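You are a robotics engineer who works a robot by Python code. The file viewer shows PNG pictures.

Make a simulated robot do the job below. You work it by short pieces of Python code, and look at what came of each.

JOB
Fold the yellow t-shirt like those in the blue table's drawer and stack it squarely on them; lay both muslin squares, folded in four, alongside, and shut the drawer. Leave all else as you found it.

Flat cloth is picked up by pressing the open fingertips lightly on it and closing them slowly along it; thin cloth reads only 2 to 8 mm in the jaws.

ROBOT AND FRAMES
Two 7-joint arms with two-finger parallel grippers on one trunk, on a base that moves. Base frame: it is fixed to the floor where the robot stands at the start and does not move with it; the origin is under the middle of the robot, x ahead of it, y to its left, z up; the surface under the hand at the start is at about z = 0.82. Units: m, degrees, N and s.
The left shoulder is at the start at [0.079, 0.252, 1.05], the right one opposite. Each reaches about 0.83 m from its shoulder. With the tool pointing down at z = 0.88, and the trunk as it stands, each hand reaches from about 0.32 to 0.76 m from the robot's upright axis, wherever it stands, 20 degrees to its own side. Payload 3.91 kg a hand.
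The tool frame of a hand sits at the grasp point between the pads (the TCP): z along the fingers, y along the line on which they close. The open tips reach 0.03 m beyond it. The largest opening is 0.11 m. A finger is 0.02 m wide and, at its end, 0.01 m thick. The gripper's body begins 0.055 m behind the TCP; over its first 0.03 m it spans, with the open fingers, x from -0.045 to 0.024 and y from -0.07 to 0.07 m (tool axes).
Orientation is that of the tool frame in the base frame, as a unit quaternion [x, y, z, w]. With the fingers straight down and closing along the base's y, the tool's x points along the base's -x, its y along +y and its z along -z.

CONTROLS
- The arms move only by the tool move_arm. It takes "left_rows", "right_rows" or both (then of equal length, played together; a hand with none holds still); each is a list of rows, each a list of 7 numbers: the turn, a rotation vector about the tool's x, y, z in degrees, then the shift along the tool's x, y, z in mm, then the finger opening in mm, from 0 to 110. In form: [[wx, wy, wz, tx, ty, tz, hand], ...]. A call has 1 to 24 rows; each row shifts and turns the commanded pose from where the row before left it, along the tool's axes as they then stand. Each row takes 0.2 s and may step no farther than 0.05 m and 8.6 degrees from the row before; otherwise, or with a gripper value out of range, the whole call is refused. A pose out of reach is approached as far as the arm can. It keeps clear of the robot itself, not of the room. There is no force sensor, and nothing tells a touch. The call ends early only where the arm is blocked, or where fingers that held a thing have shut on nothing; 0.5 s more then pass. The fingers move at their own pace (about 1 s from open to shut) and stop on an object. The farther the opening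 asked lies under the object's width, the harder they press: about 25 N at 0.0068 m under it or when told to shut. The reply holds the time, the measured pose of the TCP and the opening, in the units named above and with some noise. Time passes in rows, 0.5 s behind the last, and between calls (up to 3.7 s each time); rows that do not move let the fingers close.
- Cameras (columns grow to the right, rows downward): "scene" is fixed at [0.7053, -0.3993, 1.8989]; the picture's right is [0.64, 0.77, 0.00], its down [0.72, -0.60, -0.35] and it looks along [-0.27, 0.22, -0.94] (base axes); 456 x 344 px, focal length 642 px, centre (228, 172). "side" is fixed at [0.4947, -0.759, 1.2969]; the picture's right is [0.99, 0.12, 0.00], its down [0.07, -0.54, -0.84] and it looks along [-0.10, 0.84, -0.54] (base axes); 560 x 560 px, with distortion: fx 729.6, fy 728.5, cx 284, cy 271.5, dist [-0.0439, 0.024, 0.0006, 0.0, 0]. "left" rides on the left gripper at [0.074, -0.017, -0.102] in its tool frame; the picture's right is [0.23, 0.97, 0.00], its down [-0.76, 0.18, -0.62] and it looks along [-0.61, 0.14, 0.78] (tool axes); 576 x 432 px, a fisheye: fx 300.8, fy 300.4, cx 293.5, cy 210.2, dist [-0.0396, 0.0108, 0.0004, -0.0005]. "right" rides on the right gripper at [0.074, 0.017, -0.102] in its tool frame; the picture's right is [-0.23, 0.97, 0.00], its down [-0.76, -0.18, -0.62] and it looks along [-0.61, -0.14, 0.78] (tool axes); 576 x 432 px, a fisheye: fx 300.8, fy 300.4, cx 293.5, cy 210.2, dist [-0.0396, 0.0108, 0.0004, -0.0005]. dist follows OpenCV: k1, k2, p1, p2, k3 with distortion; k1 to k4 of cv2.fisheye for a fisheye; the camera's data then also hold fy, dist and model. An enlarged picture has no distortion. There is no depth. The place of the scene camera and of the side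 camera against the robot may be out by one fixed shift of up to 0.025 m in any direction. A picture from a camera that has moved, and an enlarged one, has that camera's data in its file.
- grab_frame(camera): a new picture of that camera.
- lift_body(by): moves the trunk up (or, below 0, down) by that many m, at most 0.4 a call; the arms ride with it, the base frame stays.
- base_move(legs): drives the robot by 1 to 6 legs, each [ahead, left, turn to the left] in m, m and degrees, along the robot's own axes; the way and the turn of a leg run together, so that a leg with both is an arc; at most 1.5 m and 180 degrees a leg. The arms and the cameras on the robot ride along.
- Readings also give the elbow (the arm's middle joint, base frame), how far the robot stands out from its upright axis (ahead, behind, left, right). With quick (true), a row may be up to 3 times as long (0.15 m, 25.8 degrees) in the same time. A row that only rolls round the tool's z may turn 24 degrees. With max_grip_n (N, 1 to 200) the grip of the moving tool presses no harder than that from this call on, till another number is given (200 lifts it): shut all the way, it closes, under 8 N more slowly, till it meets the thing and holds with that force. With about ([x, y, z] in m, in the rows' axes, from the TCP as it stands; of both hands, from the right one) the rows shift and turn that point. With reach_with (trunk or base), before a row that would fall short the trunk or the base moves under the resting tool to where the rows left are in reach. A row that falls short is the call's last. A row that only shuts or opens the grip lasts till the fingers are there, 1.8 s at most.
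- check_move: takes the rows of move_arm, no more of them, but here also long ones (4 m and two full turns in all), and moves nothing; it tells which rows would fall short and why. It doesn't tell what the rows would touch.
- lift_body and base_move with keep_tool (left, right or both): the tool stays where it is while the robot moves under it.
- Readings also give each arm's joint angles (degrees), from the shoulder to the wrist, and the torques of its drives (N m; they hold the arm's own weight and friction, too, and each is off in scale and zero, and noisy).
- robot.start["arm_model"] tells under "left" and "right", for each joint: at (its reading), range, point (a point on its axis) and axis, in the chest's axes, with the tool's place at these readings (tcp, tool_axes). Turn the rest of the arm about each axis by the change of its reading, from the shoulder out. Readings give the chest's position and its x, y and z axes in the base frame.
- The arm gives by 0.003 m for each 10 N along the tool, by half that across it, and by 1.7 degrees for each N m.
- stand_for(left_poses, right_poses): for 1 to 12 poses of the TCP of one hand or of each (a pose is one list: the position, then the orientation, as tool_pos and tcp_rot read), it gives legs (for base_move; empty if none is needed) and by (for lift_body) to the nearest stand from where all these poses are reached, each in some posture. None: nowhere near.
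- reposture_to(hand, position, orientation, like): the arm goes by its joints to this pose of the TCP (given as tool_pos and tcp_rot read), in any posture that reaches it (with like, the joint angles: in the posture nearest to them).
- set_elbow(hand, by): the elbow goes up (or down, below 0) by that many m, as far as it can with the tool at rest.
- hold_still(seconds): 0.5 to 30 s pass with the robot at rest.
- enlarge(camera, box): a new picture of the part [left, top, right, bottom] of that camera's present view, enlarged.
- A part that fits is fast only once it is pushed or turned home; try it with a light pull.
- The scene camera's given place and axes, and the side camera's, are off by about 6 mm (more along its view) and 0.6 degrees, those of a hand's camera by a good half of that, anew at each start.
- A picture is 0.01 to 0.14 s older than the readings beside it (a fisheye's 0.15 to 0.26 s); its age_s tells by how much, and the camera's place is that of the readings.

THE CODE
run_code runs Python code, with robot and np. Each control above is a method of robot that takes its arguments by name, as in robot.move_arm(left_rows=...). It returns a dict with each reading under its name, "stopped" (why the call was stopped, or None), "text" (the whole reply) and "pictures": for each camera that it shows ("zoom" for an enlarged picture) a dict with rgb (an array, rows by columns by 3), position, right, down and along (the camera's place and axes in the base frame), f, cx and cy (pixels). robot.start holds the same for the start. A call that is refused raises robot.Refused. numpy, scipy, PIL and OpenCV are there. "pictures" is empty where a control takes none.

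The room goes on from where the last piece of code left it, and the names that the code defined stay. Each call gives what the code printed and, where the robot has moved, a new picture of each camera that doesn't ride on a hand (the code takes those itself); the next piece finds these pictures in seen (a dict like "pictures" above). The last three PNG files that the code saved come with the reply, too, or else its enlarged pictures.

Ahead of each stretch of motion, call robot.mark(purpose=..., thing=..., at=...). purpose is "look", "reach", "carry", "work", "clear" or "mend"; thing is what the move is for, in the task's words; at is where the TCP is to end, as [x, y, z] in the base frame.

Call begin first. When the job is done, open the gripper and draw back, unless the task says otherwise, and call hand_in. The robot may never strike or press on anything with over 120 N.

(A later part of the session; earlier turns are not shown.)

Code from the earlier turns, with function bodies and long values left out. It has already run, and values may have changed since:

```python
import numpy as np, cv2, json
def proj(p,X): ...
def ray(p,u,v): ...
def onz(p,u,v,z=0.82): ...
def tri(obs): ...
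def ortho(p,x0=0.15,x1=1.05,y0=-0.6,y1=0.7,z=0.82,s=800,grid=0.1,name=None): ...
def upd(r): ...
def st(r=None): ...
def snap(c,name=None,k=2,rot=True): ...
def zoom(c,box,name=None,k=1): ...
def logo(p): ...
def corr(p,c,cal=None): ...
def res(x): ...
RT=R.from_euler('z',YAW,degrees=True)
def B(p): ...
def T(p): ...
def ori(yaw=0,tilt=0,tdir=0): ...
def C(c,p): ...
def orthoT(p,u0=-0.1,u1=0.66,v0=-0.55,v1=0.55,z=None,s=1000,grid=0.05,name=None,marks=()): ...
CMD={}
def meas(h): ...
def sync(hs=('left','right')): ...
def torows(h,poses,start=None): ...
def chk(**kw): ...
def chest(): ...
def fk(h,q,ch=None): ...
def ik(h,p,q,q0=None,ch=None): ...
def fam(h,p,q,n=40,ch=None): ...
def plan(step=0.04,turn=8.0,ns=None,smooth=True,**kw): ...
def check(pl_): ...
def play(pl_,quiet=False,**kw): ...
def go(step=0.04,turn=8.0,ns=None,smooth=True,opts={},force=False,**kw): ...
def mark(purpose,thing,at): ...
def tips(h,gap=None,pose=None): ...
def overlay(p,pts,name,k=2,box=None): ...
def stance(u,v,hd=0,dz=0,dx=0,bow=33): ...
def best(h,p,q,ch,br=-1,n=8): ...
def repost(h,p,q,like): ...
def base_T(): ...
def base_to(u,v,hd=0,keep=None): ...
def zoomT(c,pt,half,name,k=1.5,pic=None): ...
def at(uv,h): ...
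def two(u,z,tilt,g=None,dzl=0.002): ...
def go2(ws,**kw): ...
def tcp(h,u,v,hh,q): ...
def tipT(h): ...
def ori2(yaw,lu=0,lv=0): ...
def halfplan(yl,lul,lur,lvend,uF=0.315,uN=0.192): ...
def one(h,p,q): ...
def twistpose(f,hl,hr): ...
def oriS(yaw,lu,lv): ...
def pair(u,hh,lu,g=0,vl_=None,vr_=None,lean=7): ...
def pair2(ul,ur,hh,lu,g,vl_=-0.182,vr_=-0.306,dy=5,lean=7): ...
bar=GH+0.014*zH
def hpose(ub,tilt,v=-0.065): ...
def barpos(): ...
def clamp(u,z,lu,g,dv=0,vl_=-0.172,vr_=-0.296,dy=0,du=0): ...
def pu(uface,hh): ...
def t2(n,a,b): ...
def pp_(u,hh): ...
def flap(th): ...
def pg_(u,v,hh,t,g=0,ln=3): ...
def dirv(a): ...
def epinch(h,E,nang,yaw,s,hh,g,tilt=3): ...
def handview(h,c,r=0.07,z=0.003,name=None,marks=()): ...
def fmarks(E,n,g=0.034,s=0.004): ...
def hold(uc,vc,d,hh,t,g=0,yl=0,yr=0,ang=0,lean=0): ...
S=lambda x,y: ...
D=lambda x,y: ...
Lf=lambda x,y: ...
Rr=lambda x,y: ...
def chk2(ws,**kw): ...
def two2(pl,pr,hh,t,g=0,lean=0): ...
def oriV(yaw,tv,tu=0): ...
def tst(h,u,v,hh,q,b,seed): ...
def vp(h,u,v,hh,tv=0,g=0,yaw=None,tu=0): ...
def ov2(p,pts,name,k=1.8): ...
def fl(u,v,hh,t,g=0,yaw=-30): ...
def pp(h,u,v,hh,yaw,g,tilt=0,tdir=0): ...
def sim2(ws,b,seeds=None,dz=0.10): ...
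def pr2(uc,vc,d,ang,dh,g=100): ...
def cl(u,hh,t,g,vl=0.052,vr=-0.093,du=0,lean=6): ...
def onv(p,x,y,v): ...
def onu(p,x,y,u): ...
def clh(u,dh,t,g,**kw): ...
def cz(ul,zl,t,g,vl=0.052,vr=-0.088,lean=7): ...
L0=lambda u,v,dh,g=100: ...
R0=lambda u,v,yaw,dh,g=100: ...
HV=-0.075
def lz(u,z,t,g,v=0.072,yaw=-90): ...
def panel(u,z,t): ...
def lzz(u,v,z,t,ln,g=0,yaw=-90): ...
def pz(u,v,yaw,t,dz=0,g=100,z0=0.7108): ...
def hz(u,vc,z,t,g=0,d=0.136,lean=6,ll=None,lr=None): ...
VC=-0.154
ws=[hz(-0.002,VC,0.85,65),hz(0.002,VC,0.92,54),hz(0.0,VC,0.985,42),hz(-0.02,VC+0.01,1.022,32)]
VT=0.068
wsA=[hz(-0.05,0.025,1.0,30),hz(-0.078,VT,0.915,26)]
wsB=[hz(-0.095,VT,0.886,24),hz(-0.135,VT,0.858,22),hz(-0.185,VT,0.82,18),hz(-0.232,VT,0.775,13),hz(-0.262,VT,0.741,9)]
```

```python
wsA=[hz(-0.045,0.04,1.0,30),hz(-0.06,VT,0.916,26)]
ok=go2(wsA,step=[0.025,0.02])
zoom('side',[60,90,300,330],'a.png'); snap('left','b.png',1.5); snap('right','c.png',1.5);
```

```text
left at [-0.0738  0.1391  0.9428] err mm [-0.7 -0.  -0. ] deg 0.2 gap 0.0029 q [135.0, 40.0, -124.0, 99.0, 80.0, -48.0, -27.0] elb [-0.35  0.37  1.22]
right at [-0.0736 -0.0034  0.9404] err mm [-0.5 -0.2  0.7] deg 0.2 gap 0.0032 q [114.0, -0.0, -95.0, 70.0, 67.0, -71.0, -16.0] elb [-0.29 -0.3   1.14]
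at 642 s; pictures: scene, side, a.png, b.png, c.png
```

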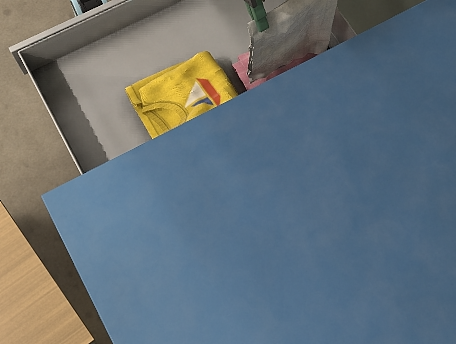

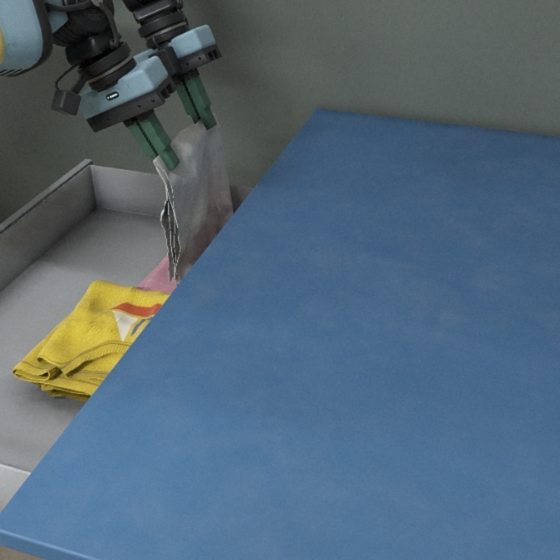

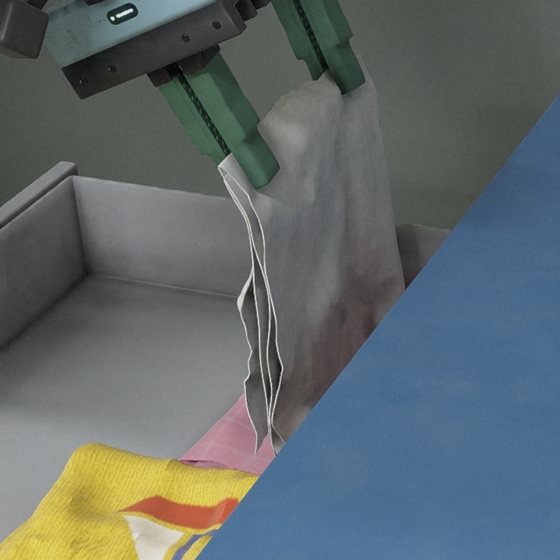

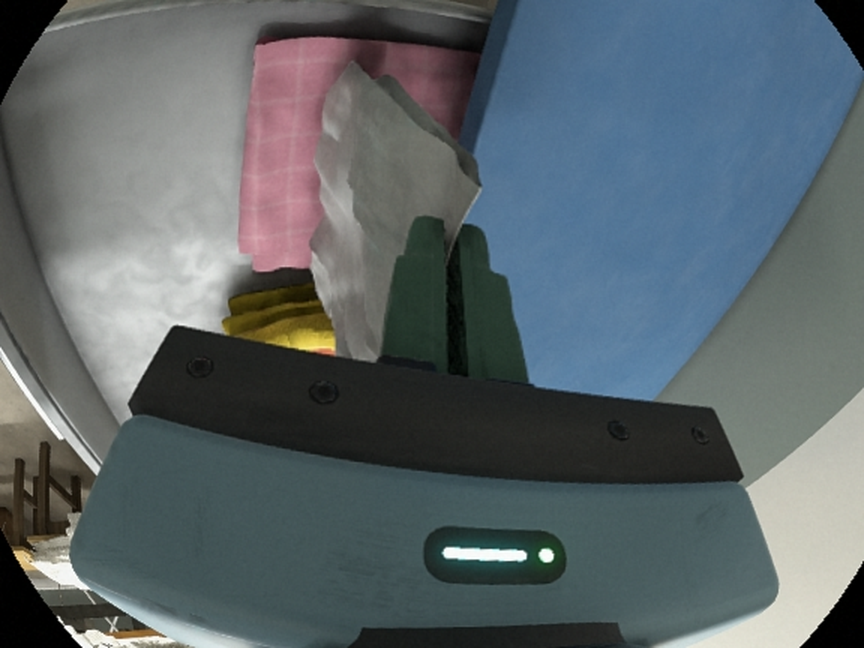

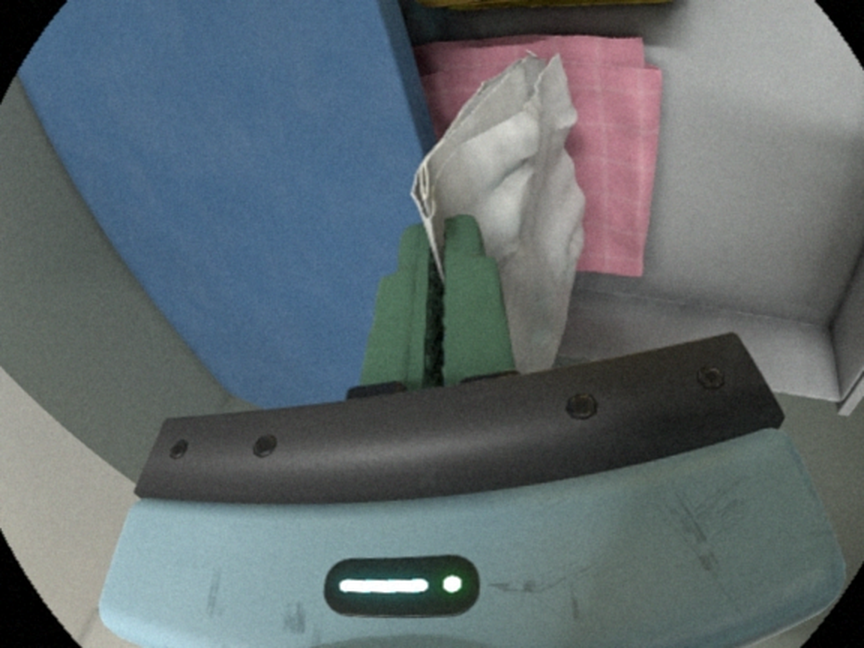

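```python
wsB=[hz(-0.09,VT,0.897,25),hz(-0.13,VT,0.872,23),hz(-0.18,VT,0.835,19),hz(-0.215,VT,0.80,15)]
ok=go2(wsB,step=[0.013,0.016,0.02,0.017])
zoom('side',[20,120,260,340],'a.png'); snap('left','b.png',1.5); snap('right','c.png',1.5);
```

```text
left at [-0.2233  0.1395  0.8288] err mm [-0.6  0.3 -0. ] deg 0.1 gap 0.0029 q [120.0, 50.0, -123.0, 120.0, 62.0, -54.0, -10.0] elb [-0.38  0.41  1.16]
right at [-0.2235 -0.003   0.8256] err mm [-0.8  0.1 -0.1] deg 0.4 gap 0.0029 q [104.0, 3.0, -102.0, 92.0, 62.0, -73.0, 5.0] elb [-0.29 -0.32  1.08]
at 645 s; pictures: scene, side, a.png, b.png, c.png
```

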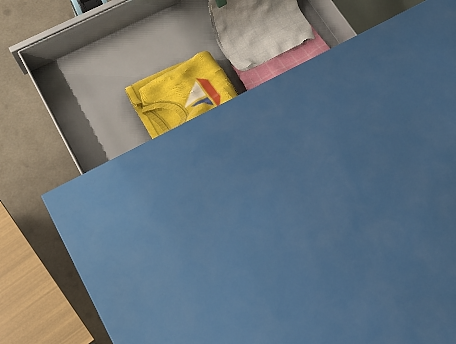

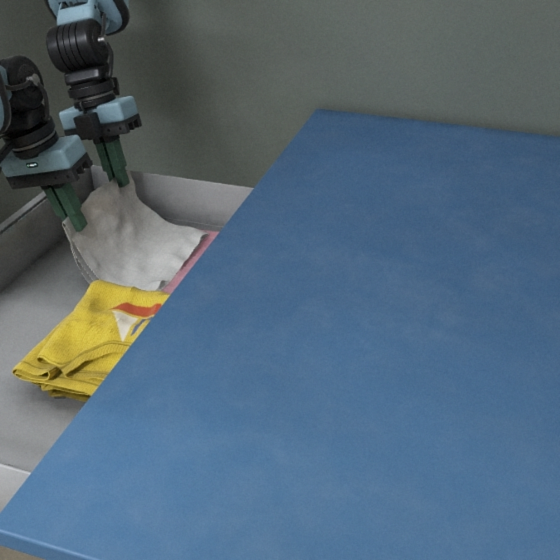

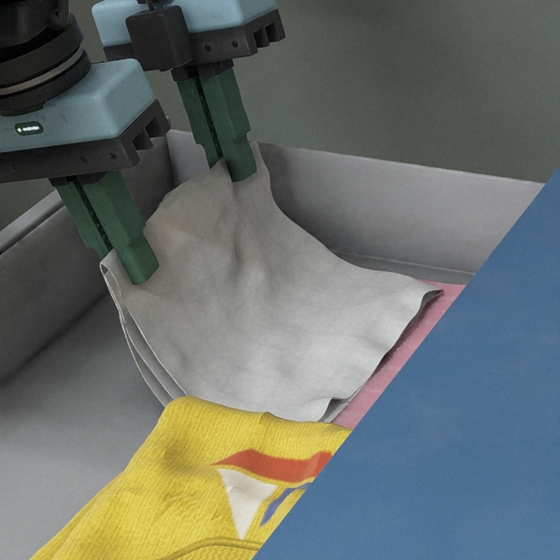

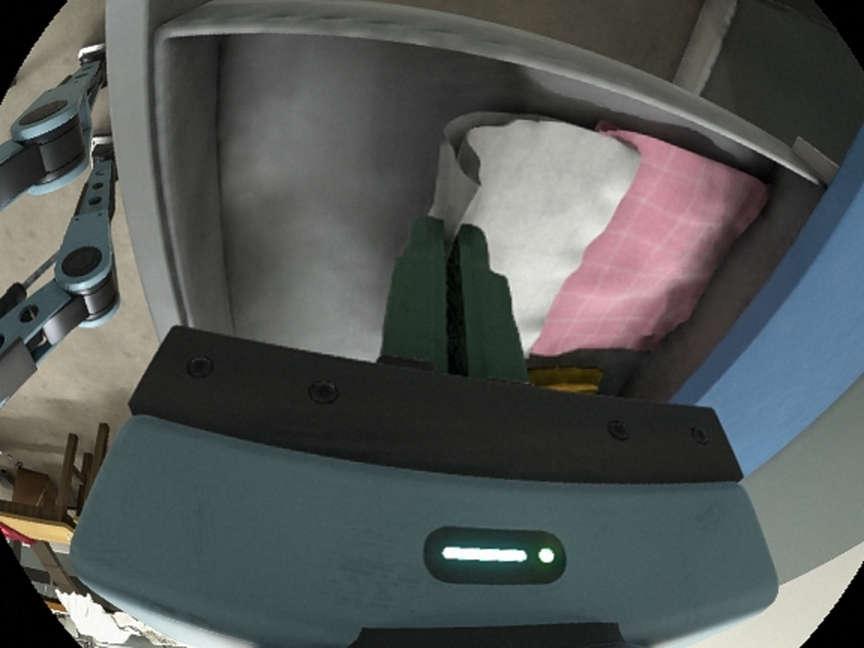

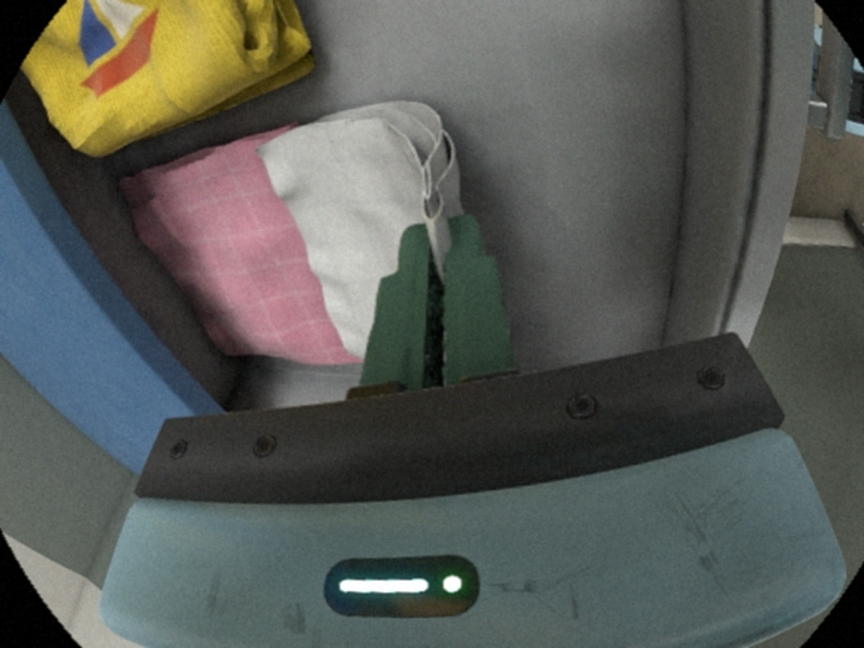

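```python
pl=C('left',snap('left')); pr=C('right',snap('right')); psd=C('side',zoom('side',[0,130,200,330]))
pts=[B([-0.318,v,0.797]) for v in np.arange(-0.15,0.201,0.025)]+[B([-0.318,v,0.707]) for v in np.arange(-0.15,0.201,0.025)]+[B([u,0.20,0.707]) for u in np.arange(-0.3,0.0,0.05)]
overlay(pl,pts,'a.png',2); overlay(pr,pts,'b.png',2); overlay(psd,pts,'c.png',2)
```

```text
at 645 s; pictures: a.png, b.png, c.png
```

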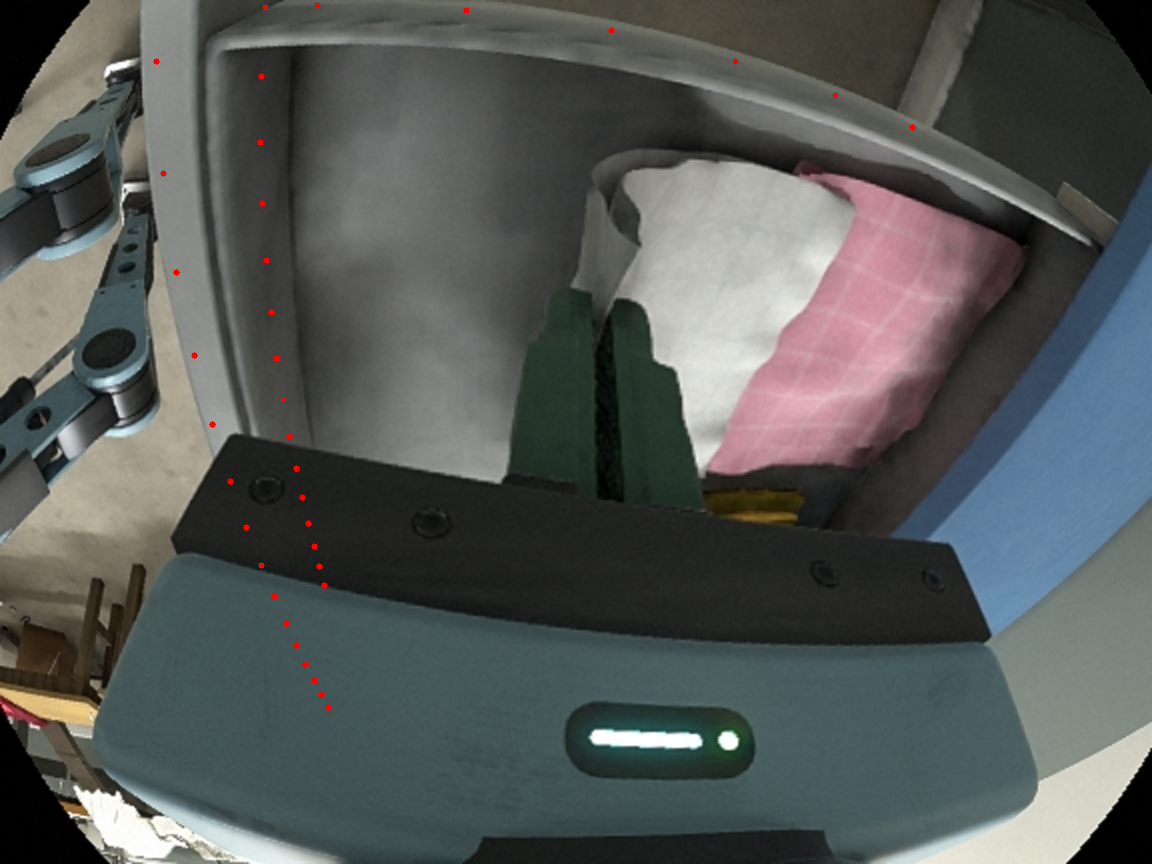

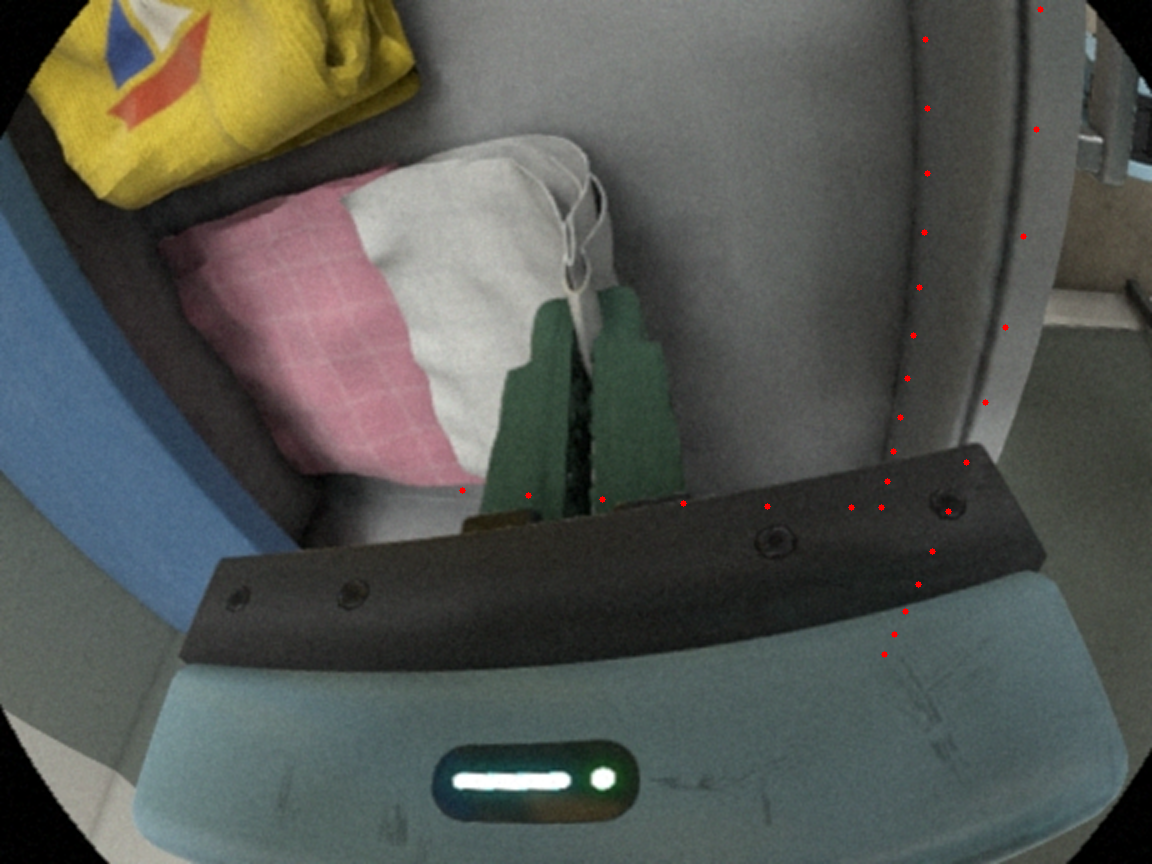

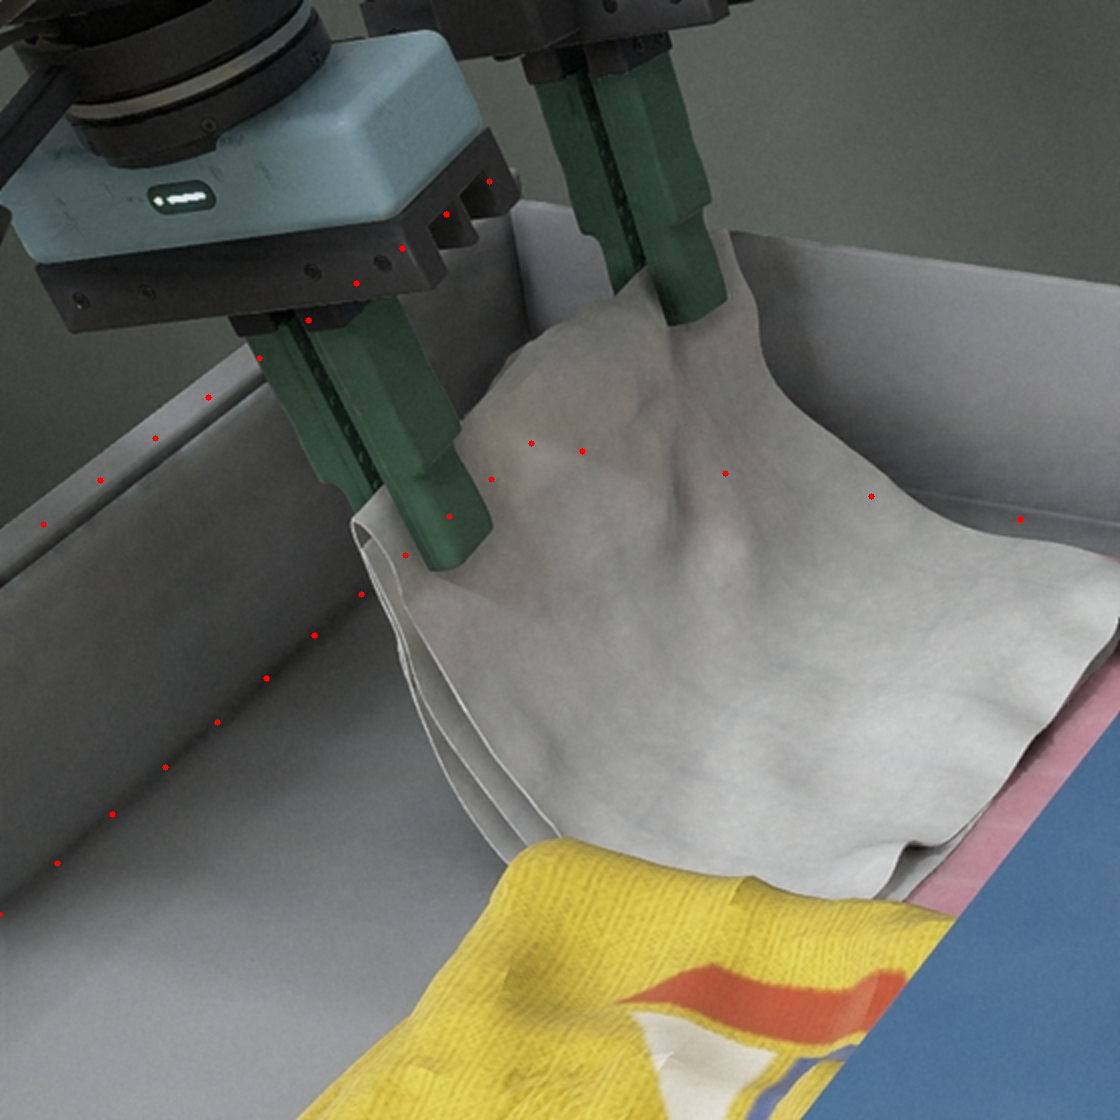

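```python
ok=go2([hz(-0.248,VT,0.768,11),hz(-0.268,VT,0.742,8)],step=[0.016,0.011])
zoom('side',[0,130,220,340],'a.png'); snap('left','b.png',1.5); snap('right','c.png',1.5);
```

```text
left at [-0.2729  0.1392  0.7716] err mm [-0.7  0.   0.1] deg 0.2 gap 0.0029 q [113.0, 49.0, -125.0, 120.0, 59.0, -52.0, -8.0] elb [-0.38  0.41  1.12]
right at [-0.2732 -0.0028  0.7692] err mm [-1.1  0.3  0.8] deg 0.3 gap 0.0029 q [97.0, 3.0, -104.0, 92.0, 62.0, -71.0, 6.0] elb [-0.31 -0.32  1.04]
at 647 s; pictures: scene, side, a.png, b.png, c.png
```

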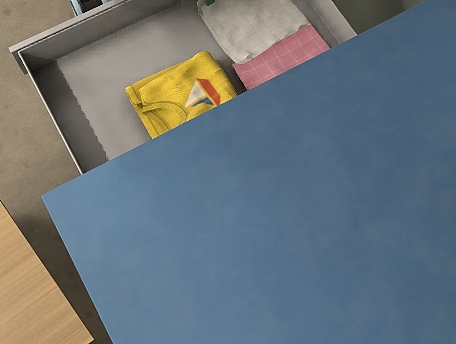

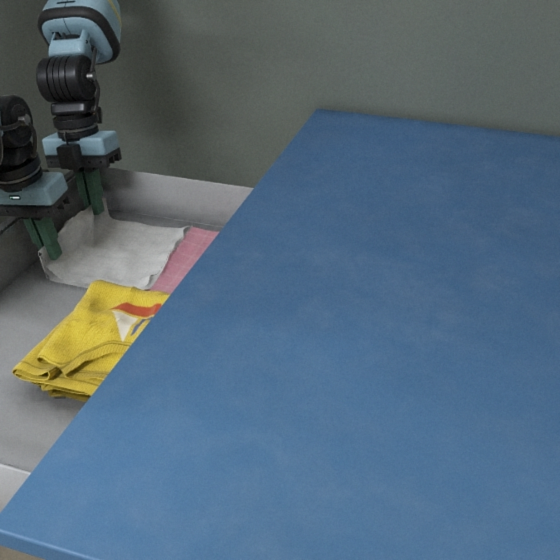

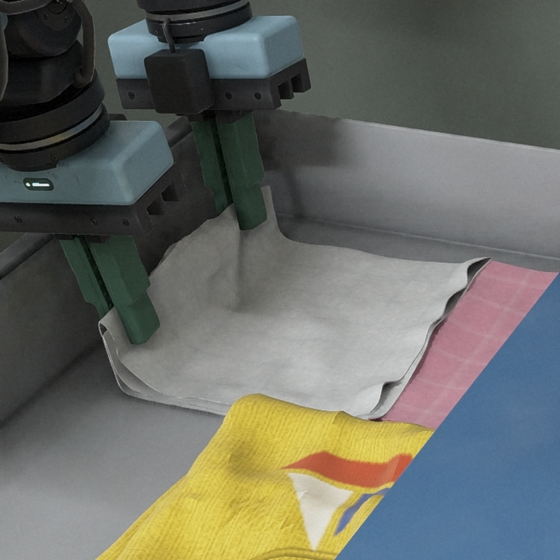

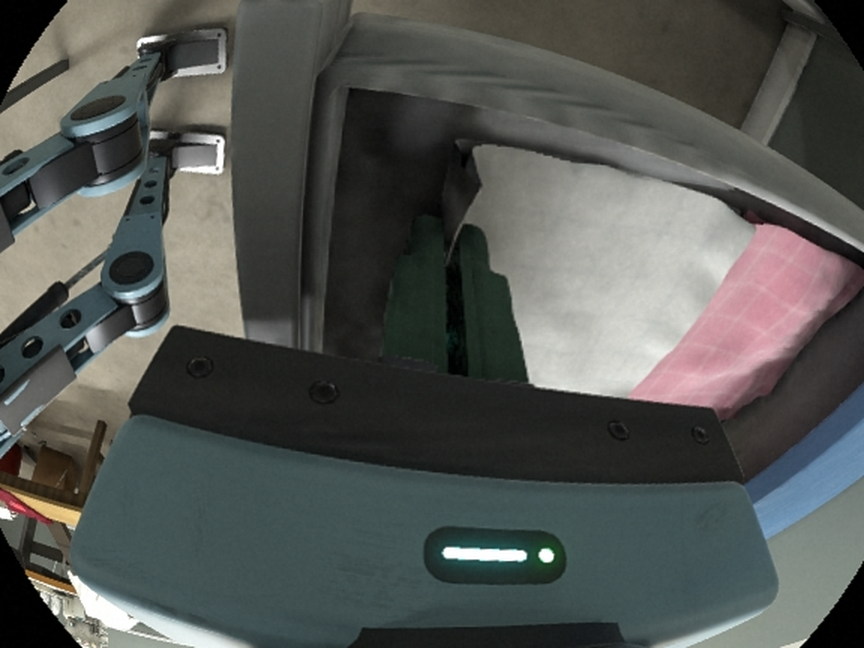

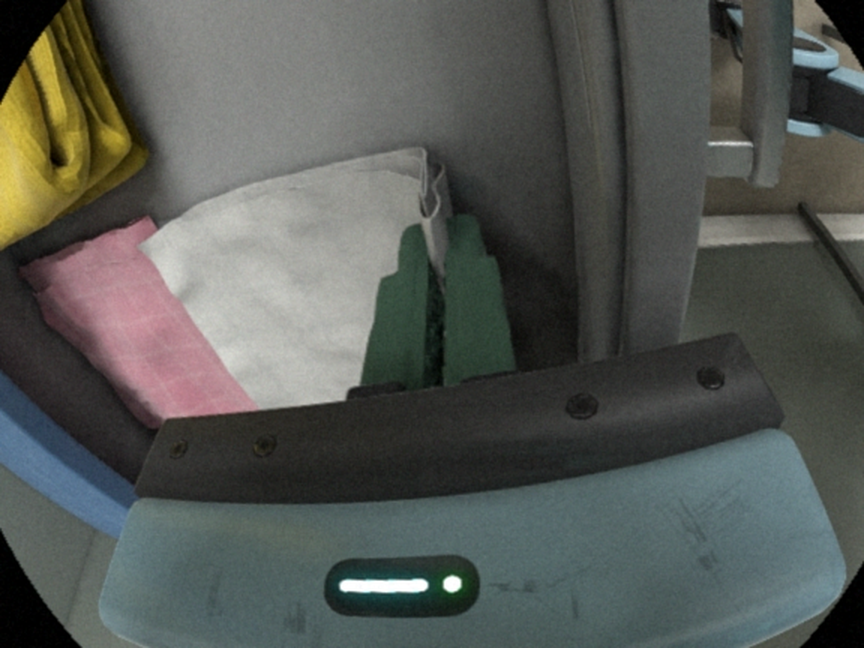

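```python
mark('clear','white muslin square',hz(-0.274,VT,0.80,8)['left'][0])
ok=go2([hz(-0.268,VT,0.742,8,27)])
zoom('side',[0,130,220,340],'a.png')
ok=go2([hz(-0.272,VT,0.768,8,27),hz(-0.272,VT,0.81,8,34)],step=[0.01,0.022])
zoom('side',[0,130,220,340],'b.png'); snap('right','c.png',1.5);
```

```text
left at [-0.2729  0.1393  0.7715] err mm [-0.7  0.1 -0. ] deg 0.2 gap 0.027 q [113.0, 49.0, -125.0, 120.0, 59.0, -52.0, -8.0] elb [-0.38  0.41  1.12]
right at [-0.2728 -0.0028  0.7688] err mm [-0.7  0.4  0.4] deg 0.3 gap 0.027 q [97.0, 3.0, -104.0, 92.0, 62.0, -71.0, 6.0] elb [-0.31 -0.32  1.04]
left at [-0.2767  0.1393  0.8399] err mm [-0.6  0.2  0.4] deg 0.3 gap 0.0335 q [121.0, 53.0, -122.0, 127.0, 68.0, -59.0, -10.0] elb [-0.4   0.42  1.16]
right at [-0.277  -0.0033  0.8372] err mm [-0.8 -0.2  0.8] deg 0.2 gap 0.0342 q [103.0, 4.0, -100.0, 99.0, 67.0, -77.0, 8.0] elb [-0.29 -0.33  1.08]
at 649 s; pictures: scene, side, a.png, b.png, c.png
```

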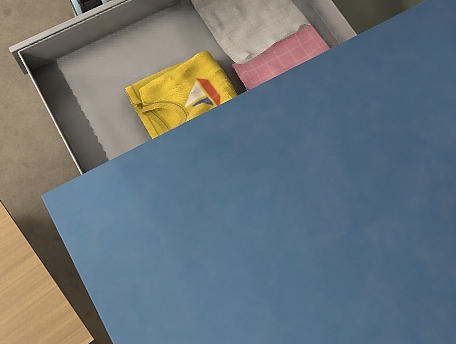

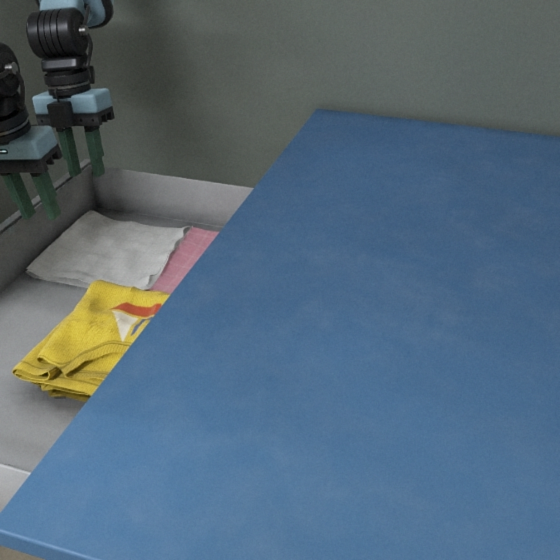

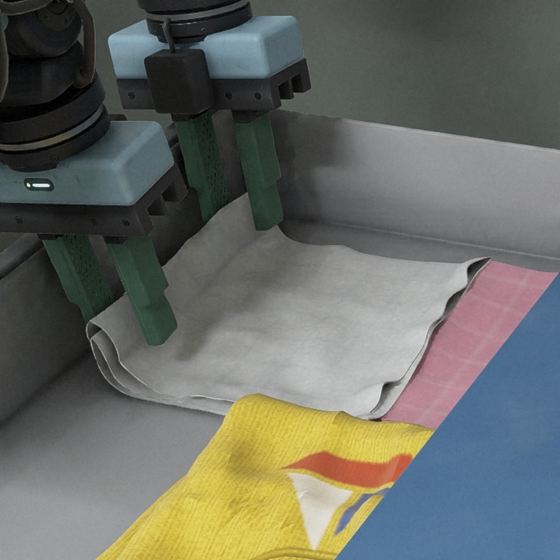

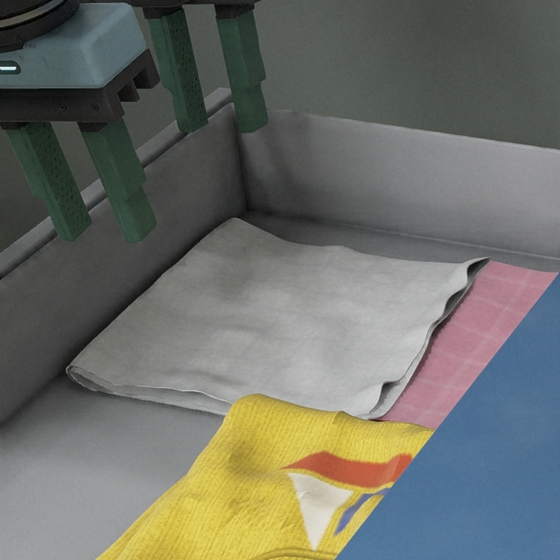

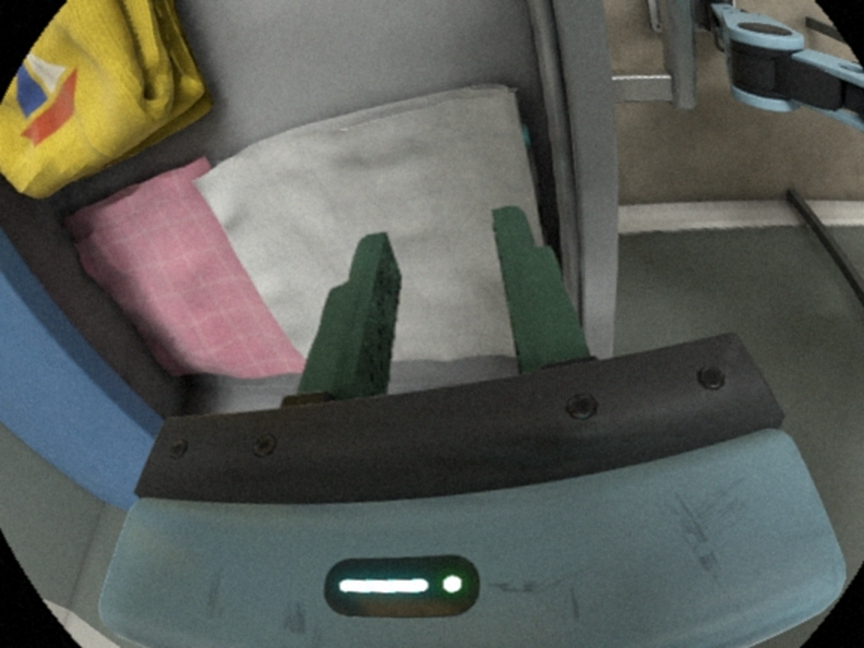

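```python
pl=C('left',snap('left')); pr=C('right',snap('right'))
orthoT(pl,-0.35,0.12,-0.1,0.24,s=1900,z=0.716,grid=0.02,name='a.png')
orthoT(pr,-0.35,0.12,-0.3,0.24,s=1700,z=0.714,grid=0.02,name='b.png')
orthoT(C('side',zoom('side',[0,180,240,420])),-0.35,0.02,-0.3,0.24,s=1700,z=0.714,grid=0.02,name='c.png');
```

```text
at 649 s; pictures: a.png, b.png, c.png
```

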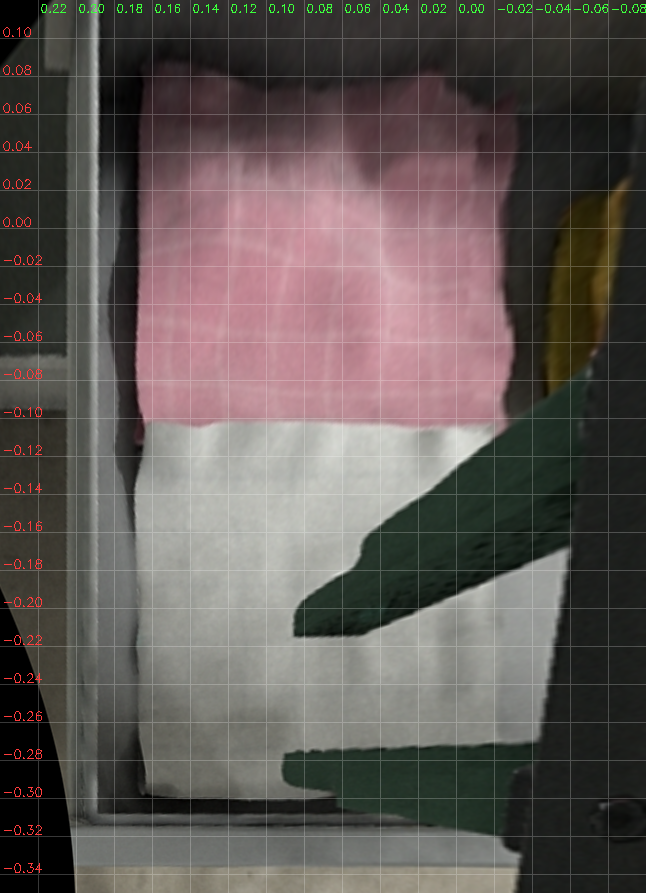

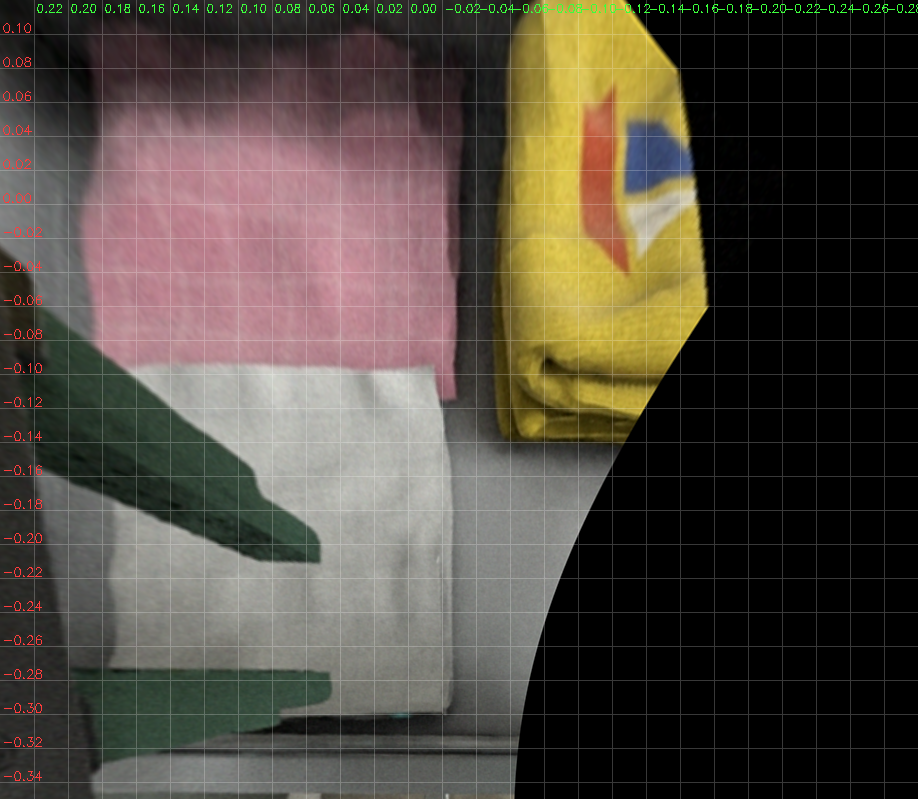

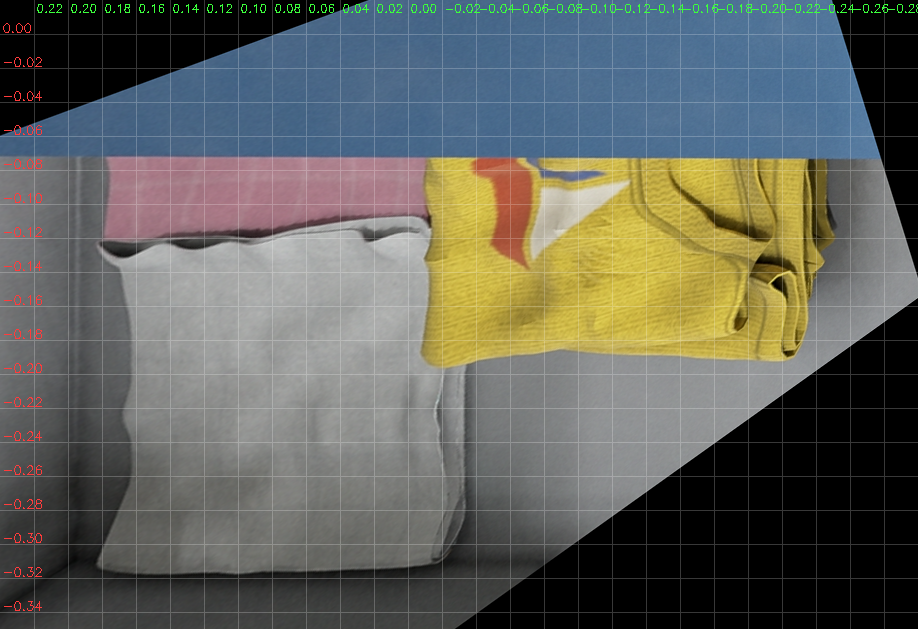

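```python
print(bar, HV)
def hposeR(ub,tilt,v=-0.128,g=0,back=0):
    q=ori(90,tilt); return (np.array([ub,v,bar[2]-0.0031])-(0.014+back)*RT.inv().apply(q.apply([0,0,1])),q,g)
Lc=[lzz(-0.255,0.13,0.86,12,-4,50),lzz(-0.235,0.125,0.90,16,-2,60),lzz(-0.23,0.125,0.91,17,-2,60)]
Rc=[hz(-0.30,0.02,0.845,8,34)['right'],(np.array([-0.372,-0.115,0.862]),ori(90,11),34),hposeR(-0.3677,14,g=34,back=0.06)]
ws=[dict(left=a,right=b) for a,b in zip(Lc,Rc)]
x=sim2(ws,base_T())
push=[hposeR(-0.3677,14,g=31),hposeR(-0.345,16),hposeR(-0.22,30),hposeR(-0.06,35),hposeR(-0.018,35)]
sim2([dict(right=p) for p in push],base_T(),x)
print(chk2(ws+[dict(left=Lc[-1],right=p) for p in push]))
pr=C('right',snap('right')); overlay(pr,[B([-0.367,v,bar[2]]) for v in np.arange(-0.183,-0.02,0.0158)],'a.png',2)
zoom('scene',[110,20,250,150],'b.png',1.5); zoom('side',[0,260,190,420],'c.png',1.5);
```

```text
[-0.04223163 -0.065       0.75037902] -0.075
left 0.0 [127, 52, -119, 129, 71, -64, -8] [-0.39, 0.42, 1.18] right 0.0 [106, 13, -98, 114, 69, -80, 13] [-0.3, -0.38, 1.1]
left 0.0 [131, 50, -116, 129, 73, -68, -7] [-0.39, 0.41, 1.2] right 0.0 [106, 17, -104, 131, 62, -88, 26] [-0.3, -0.4, 1.09]
left 0.0 [132, 51, -116, 129, 73, -69, -8] [-0.39, 0.41, 1.21] right 0.0 [102, 17, -111, 132, 51, -88, 30] [-0.31, -0.41, 1.06]
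right 0.0 [97, 17, -116, 124, 44, -82, 27] [-0.32, -0.41, 1.04]
right 0.0 [98, 18, -116, 122, 43, -80, 25] [-0.32, -0.41, 1.04]
right 0.0 [102, 17, -117, 107, 35, -73, 19] [-0.31, -0.4, 1.06]
right 0.0 [102, 11, -114, 75, 42, -55, 1] [-0.3, -0.37, 1.06]
right 0.0 [101, 7, -113, 62, 48, -50, -8] [-0.3, -0.34, 1.06]
every row is in reach
at 649 s; pictures: scene, side, a.png, b.png, c.png
```

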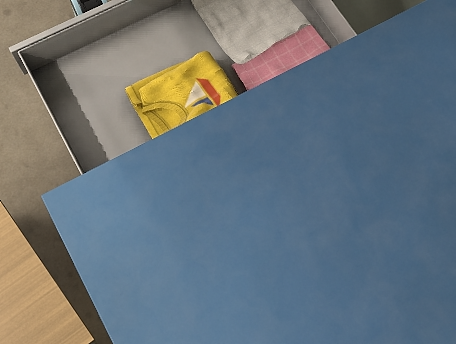

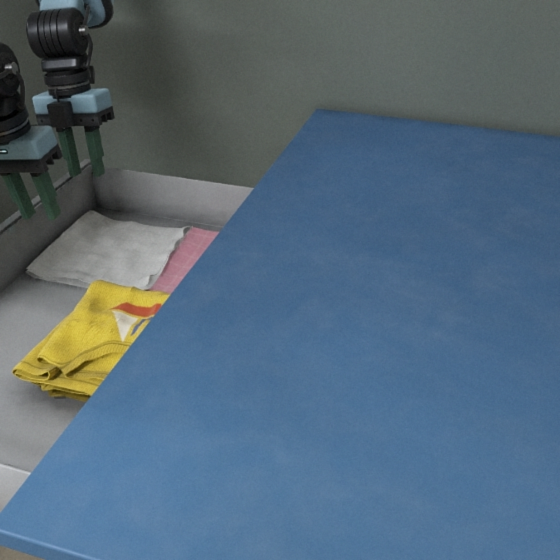

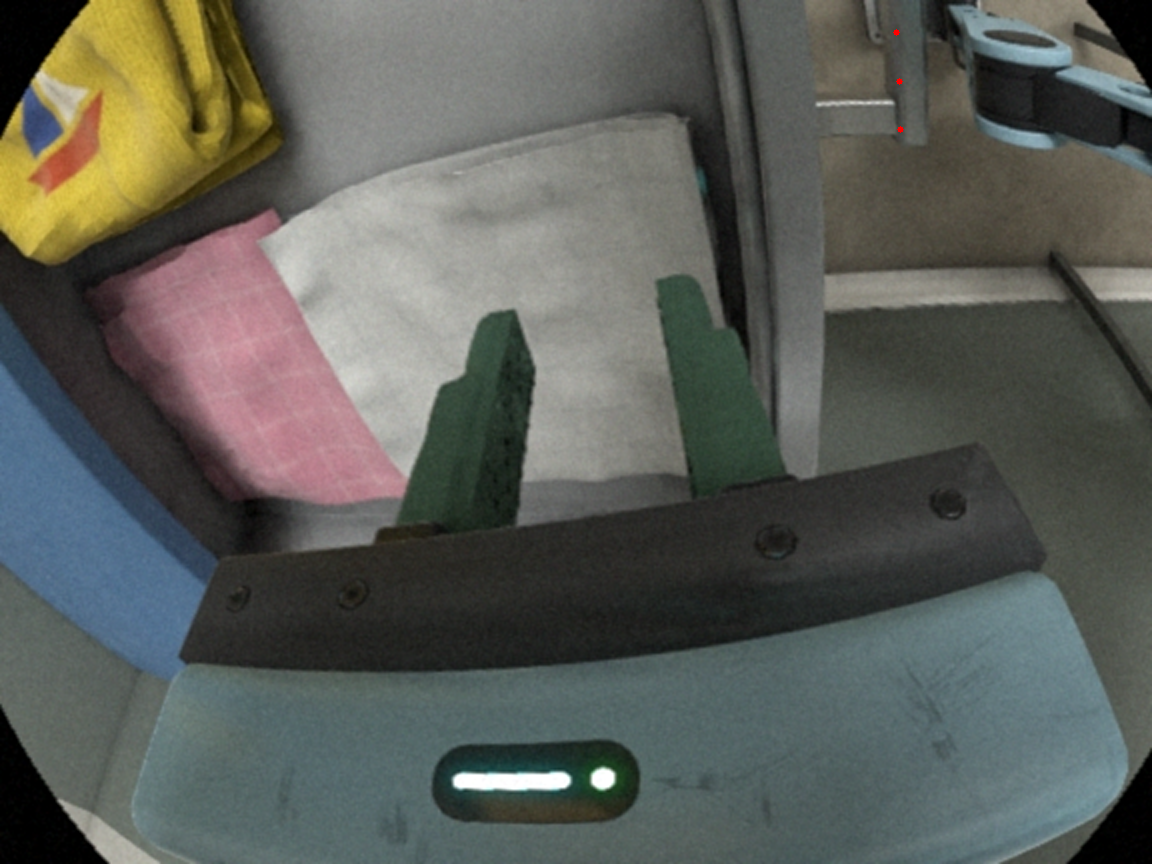

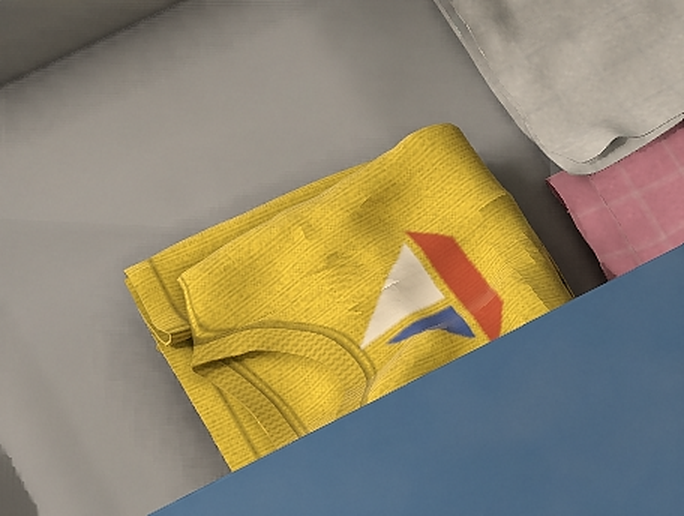

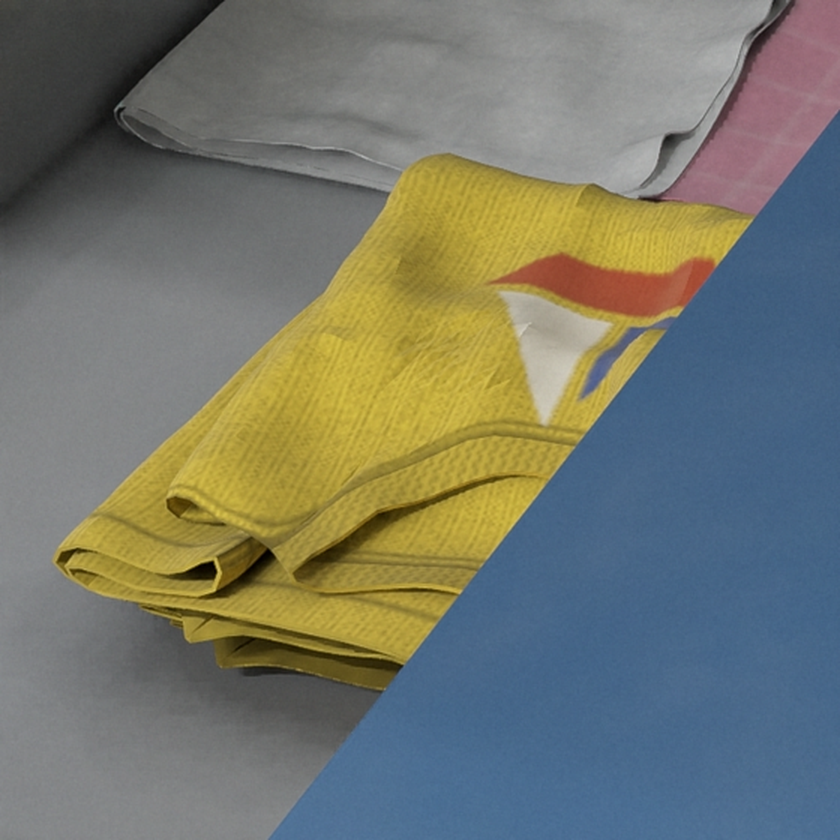

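```python
zoom('right',[310,45,390,135],'a.png',1.5); zoom('side',[5,240,75,300],'b.png',1.5); zoom('left',[150,30,400,220],'c.png',1.5);
```

```text
at 649 s; pictures: a.png, b.png, c.png
```

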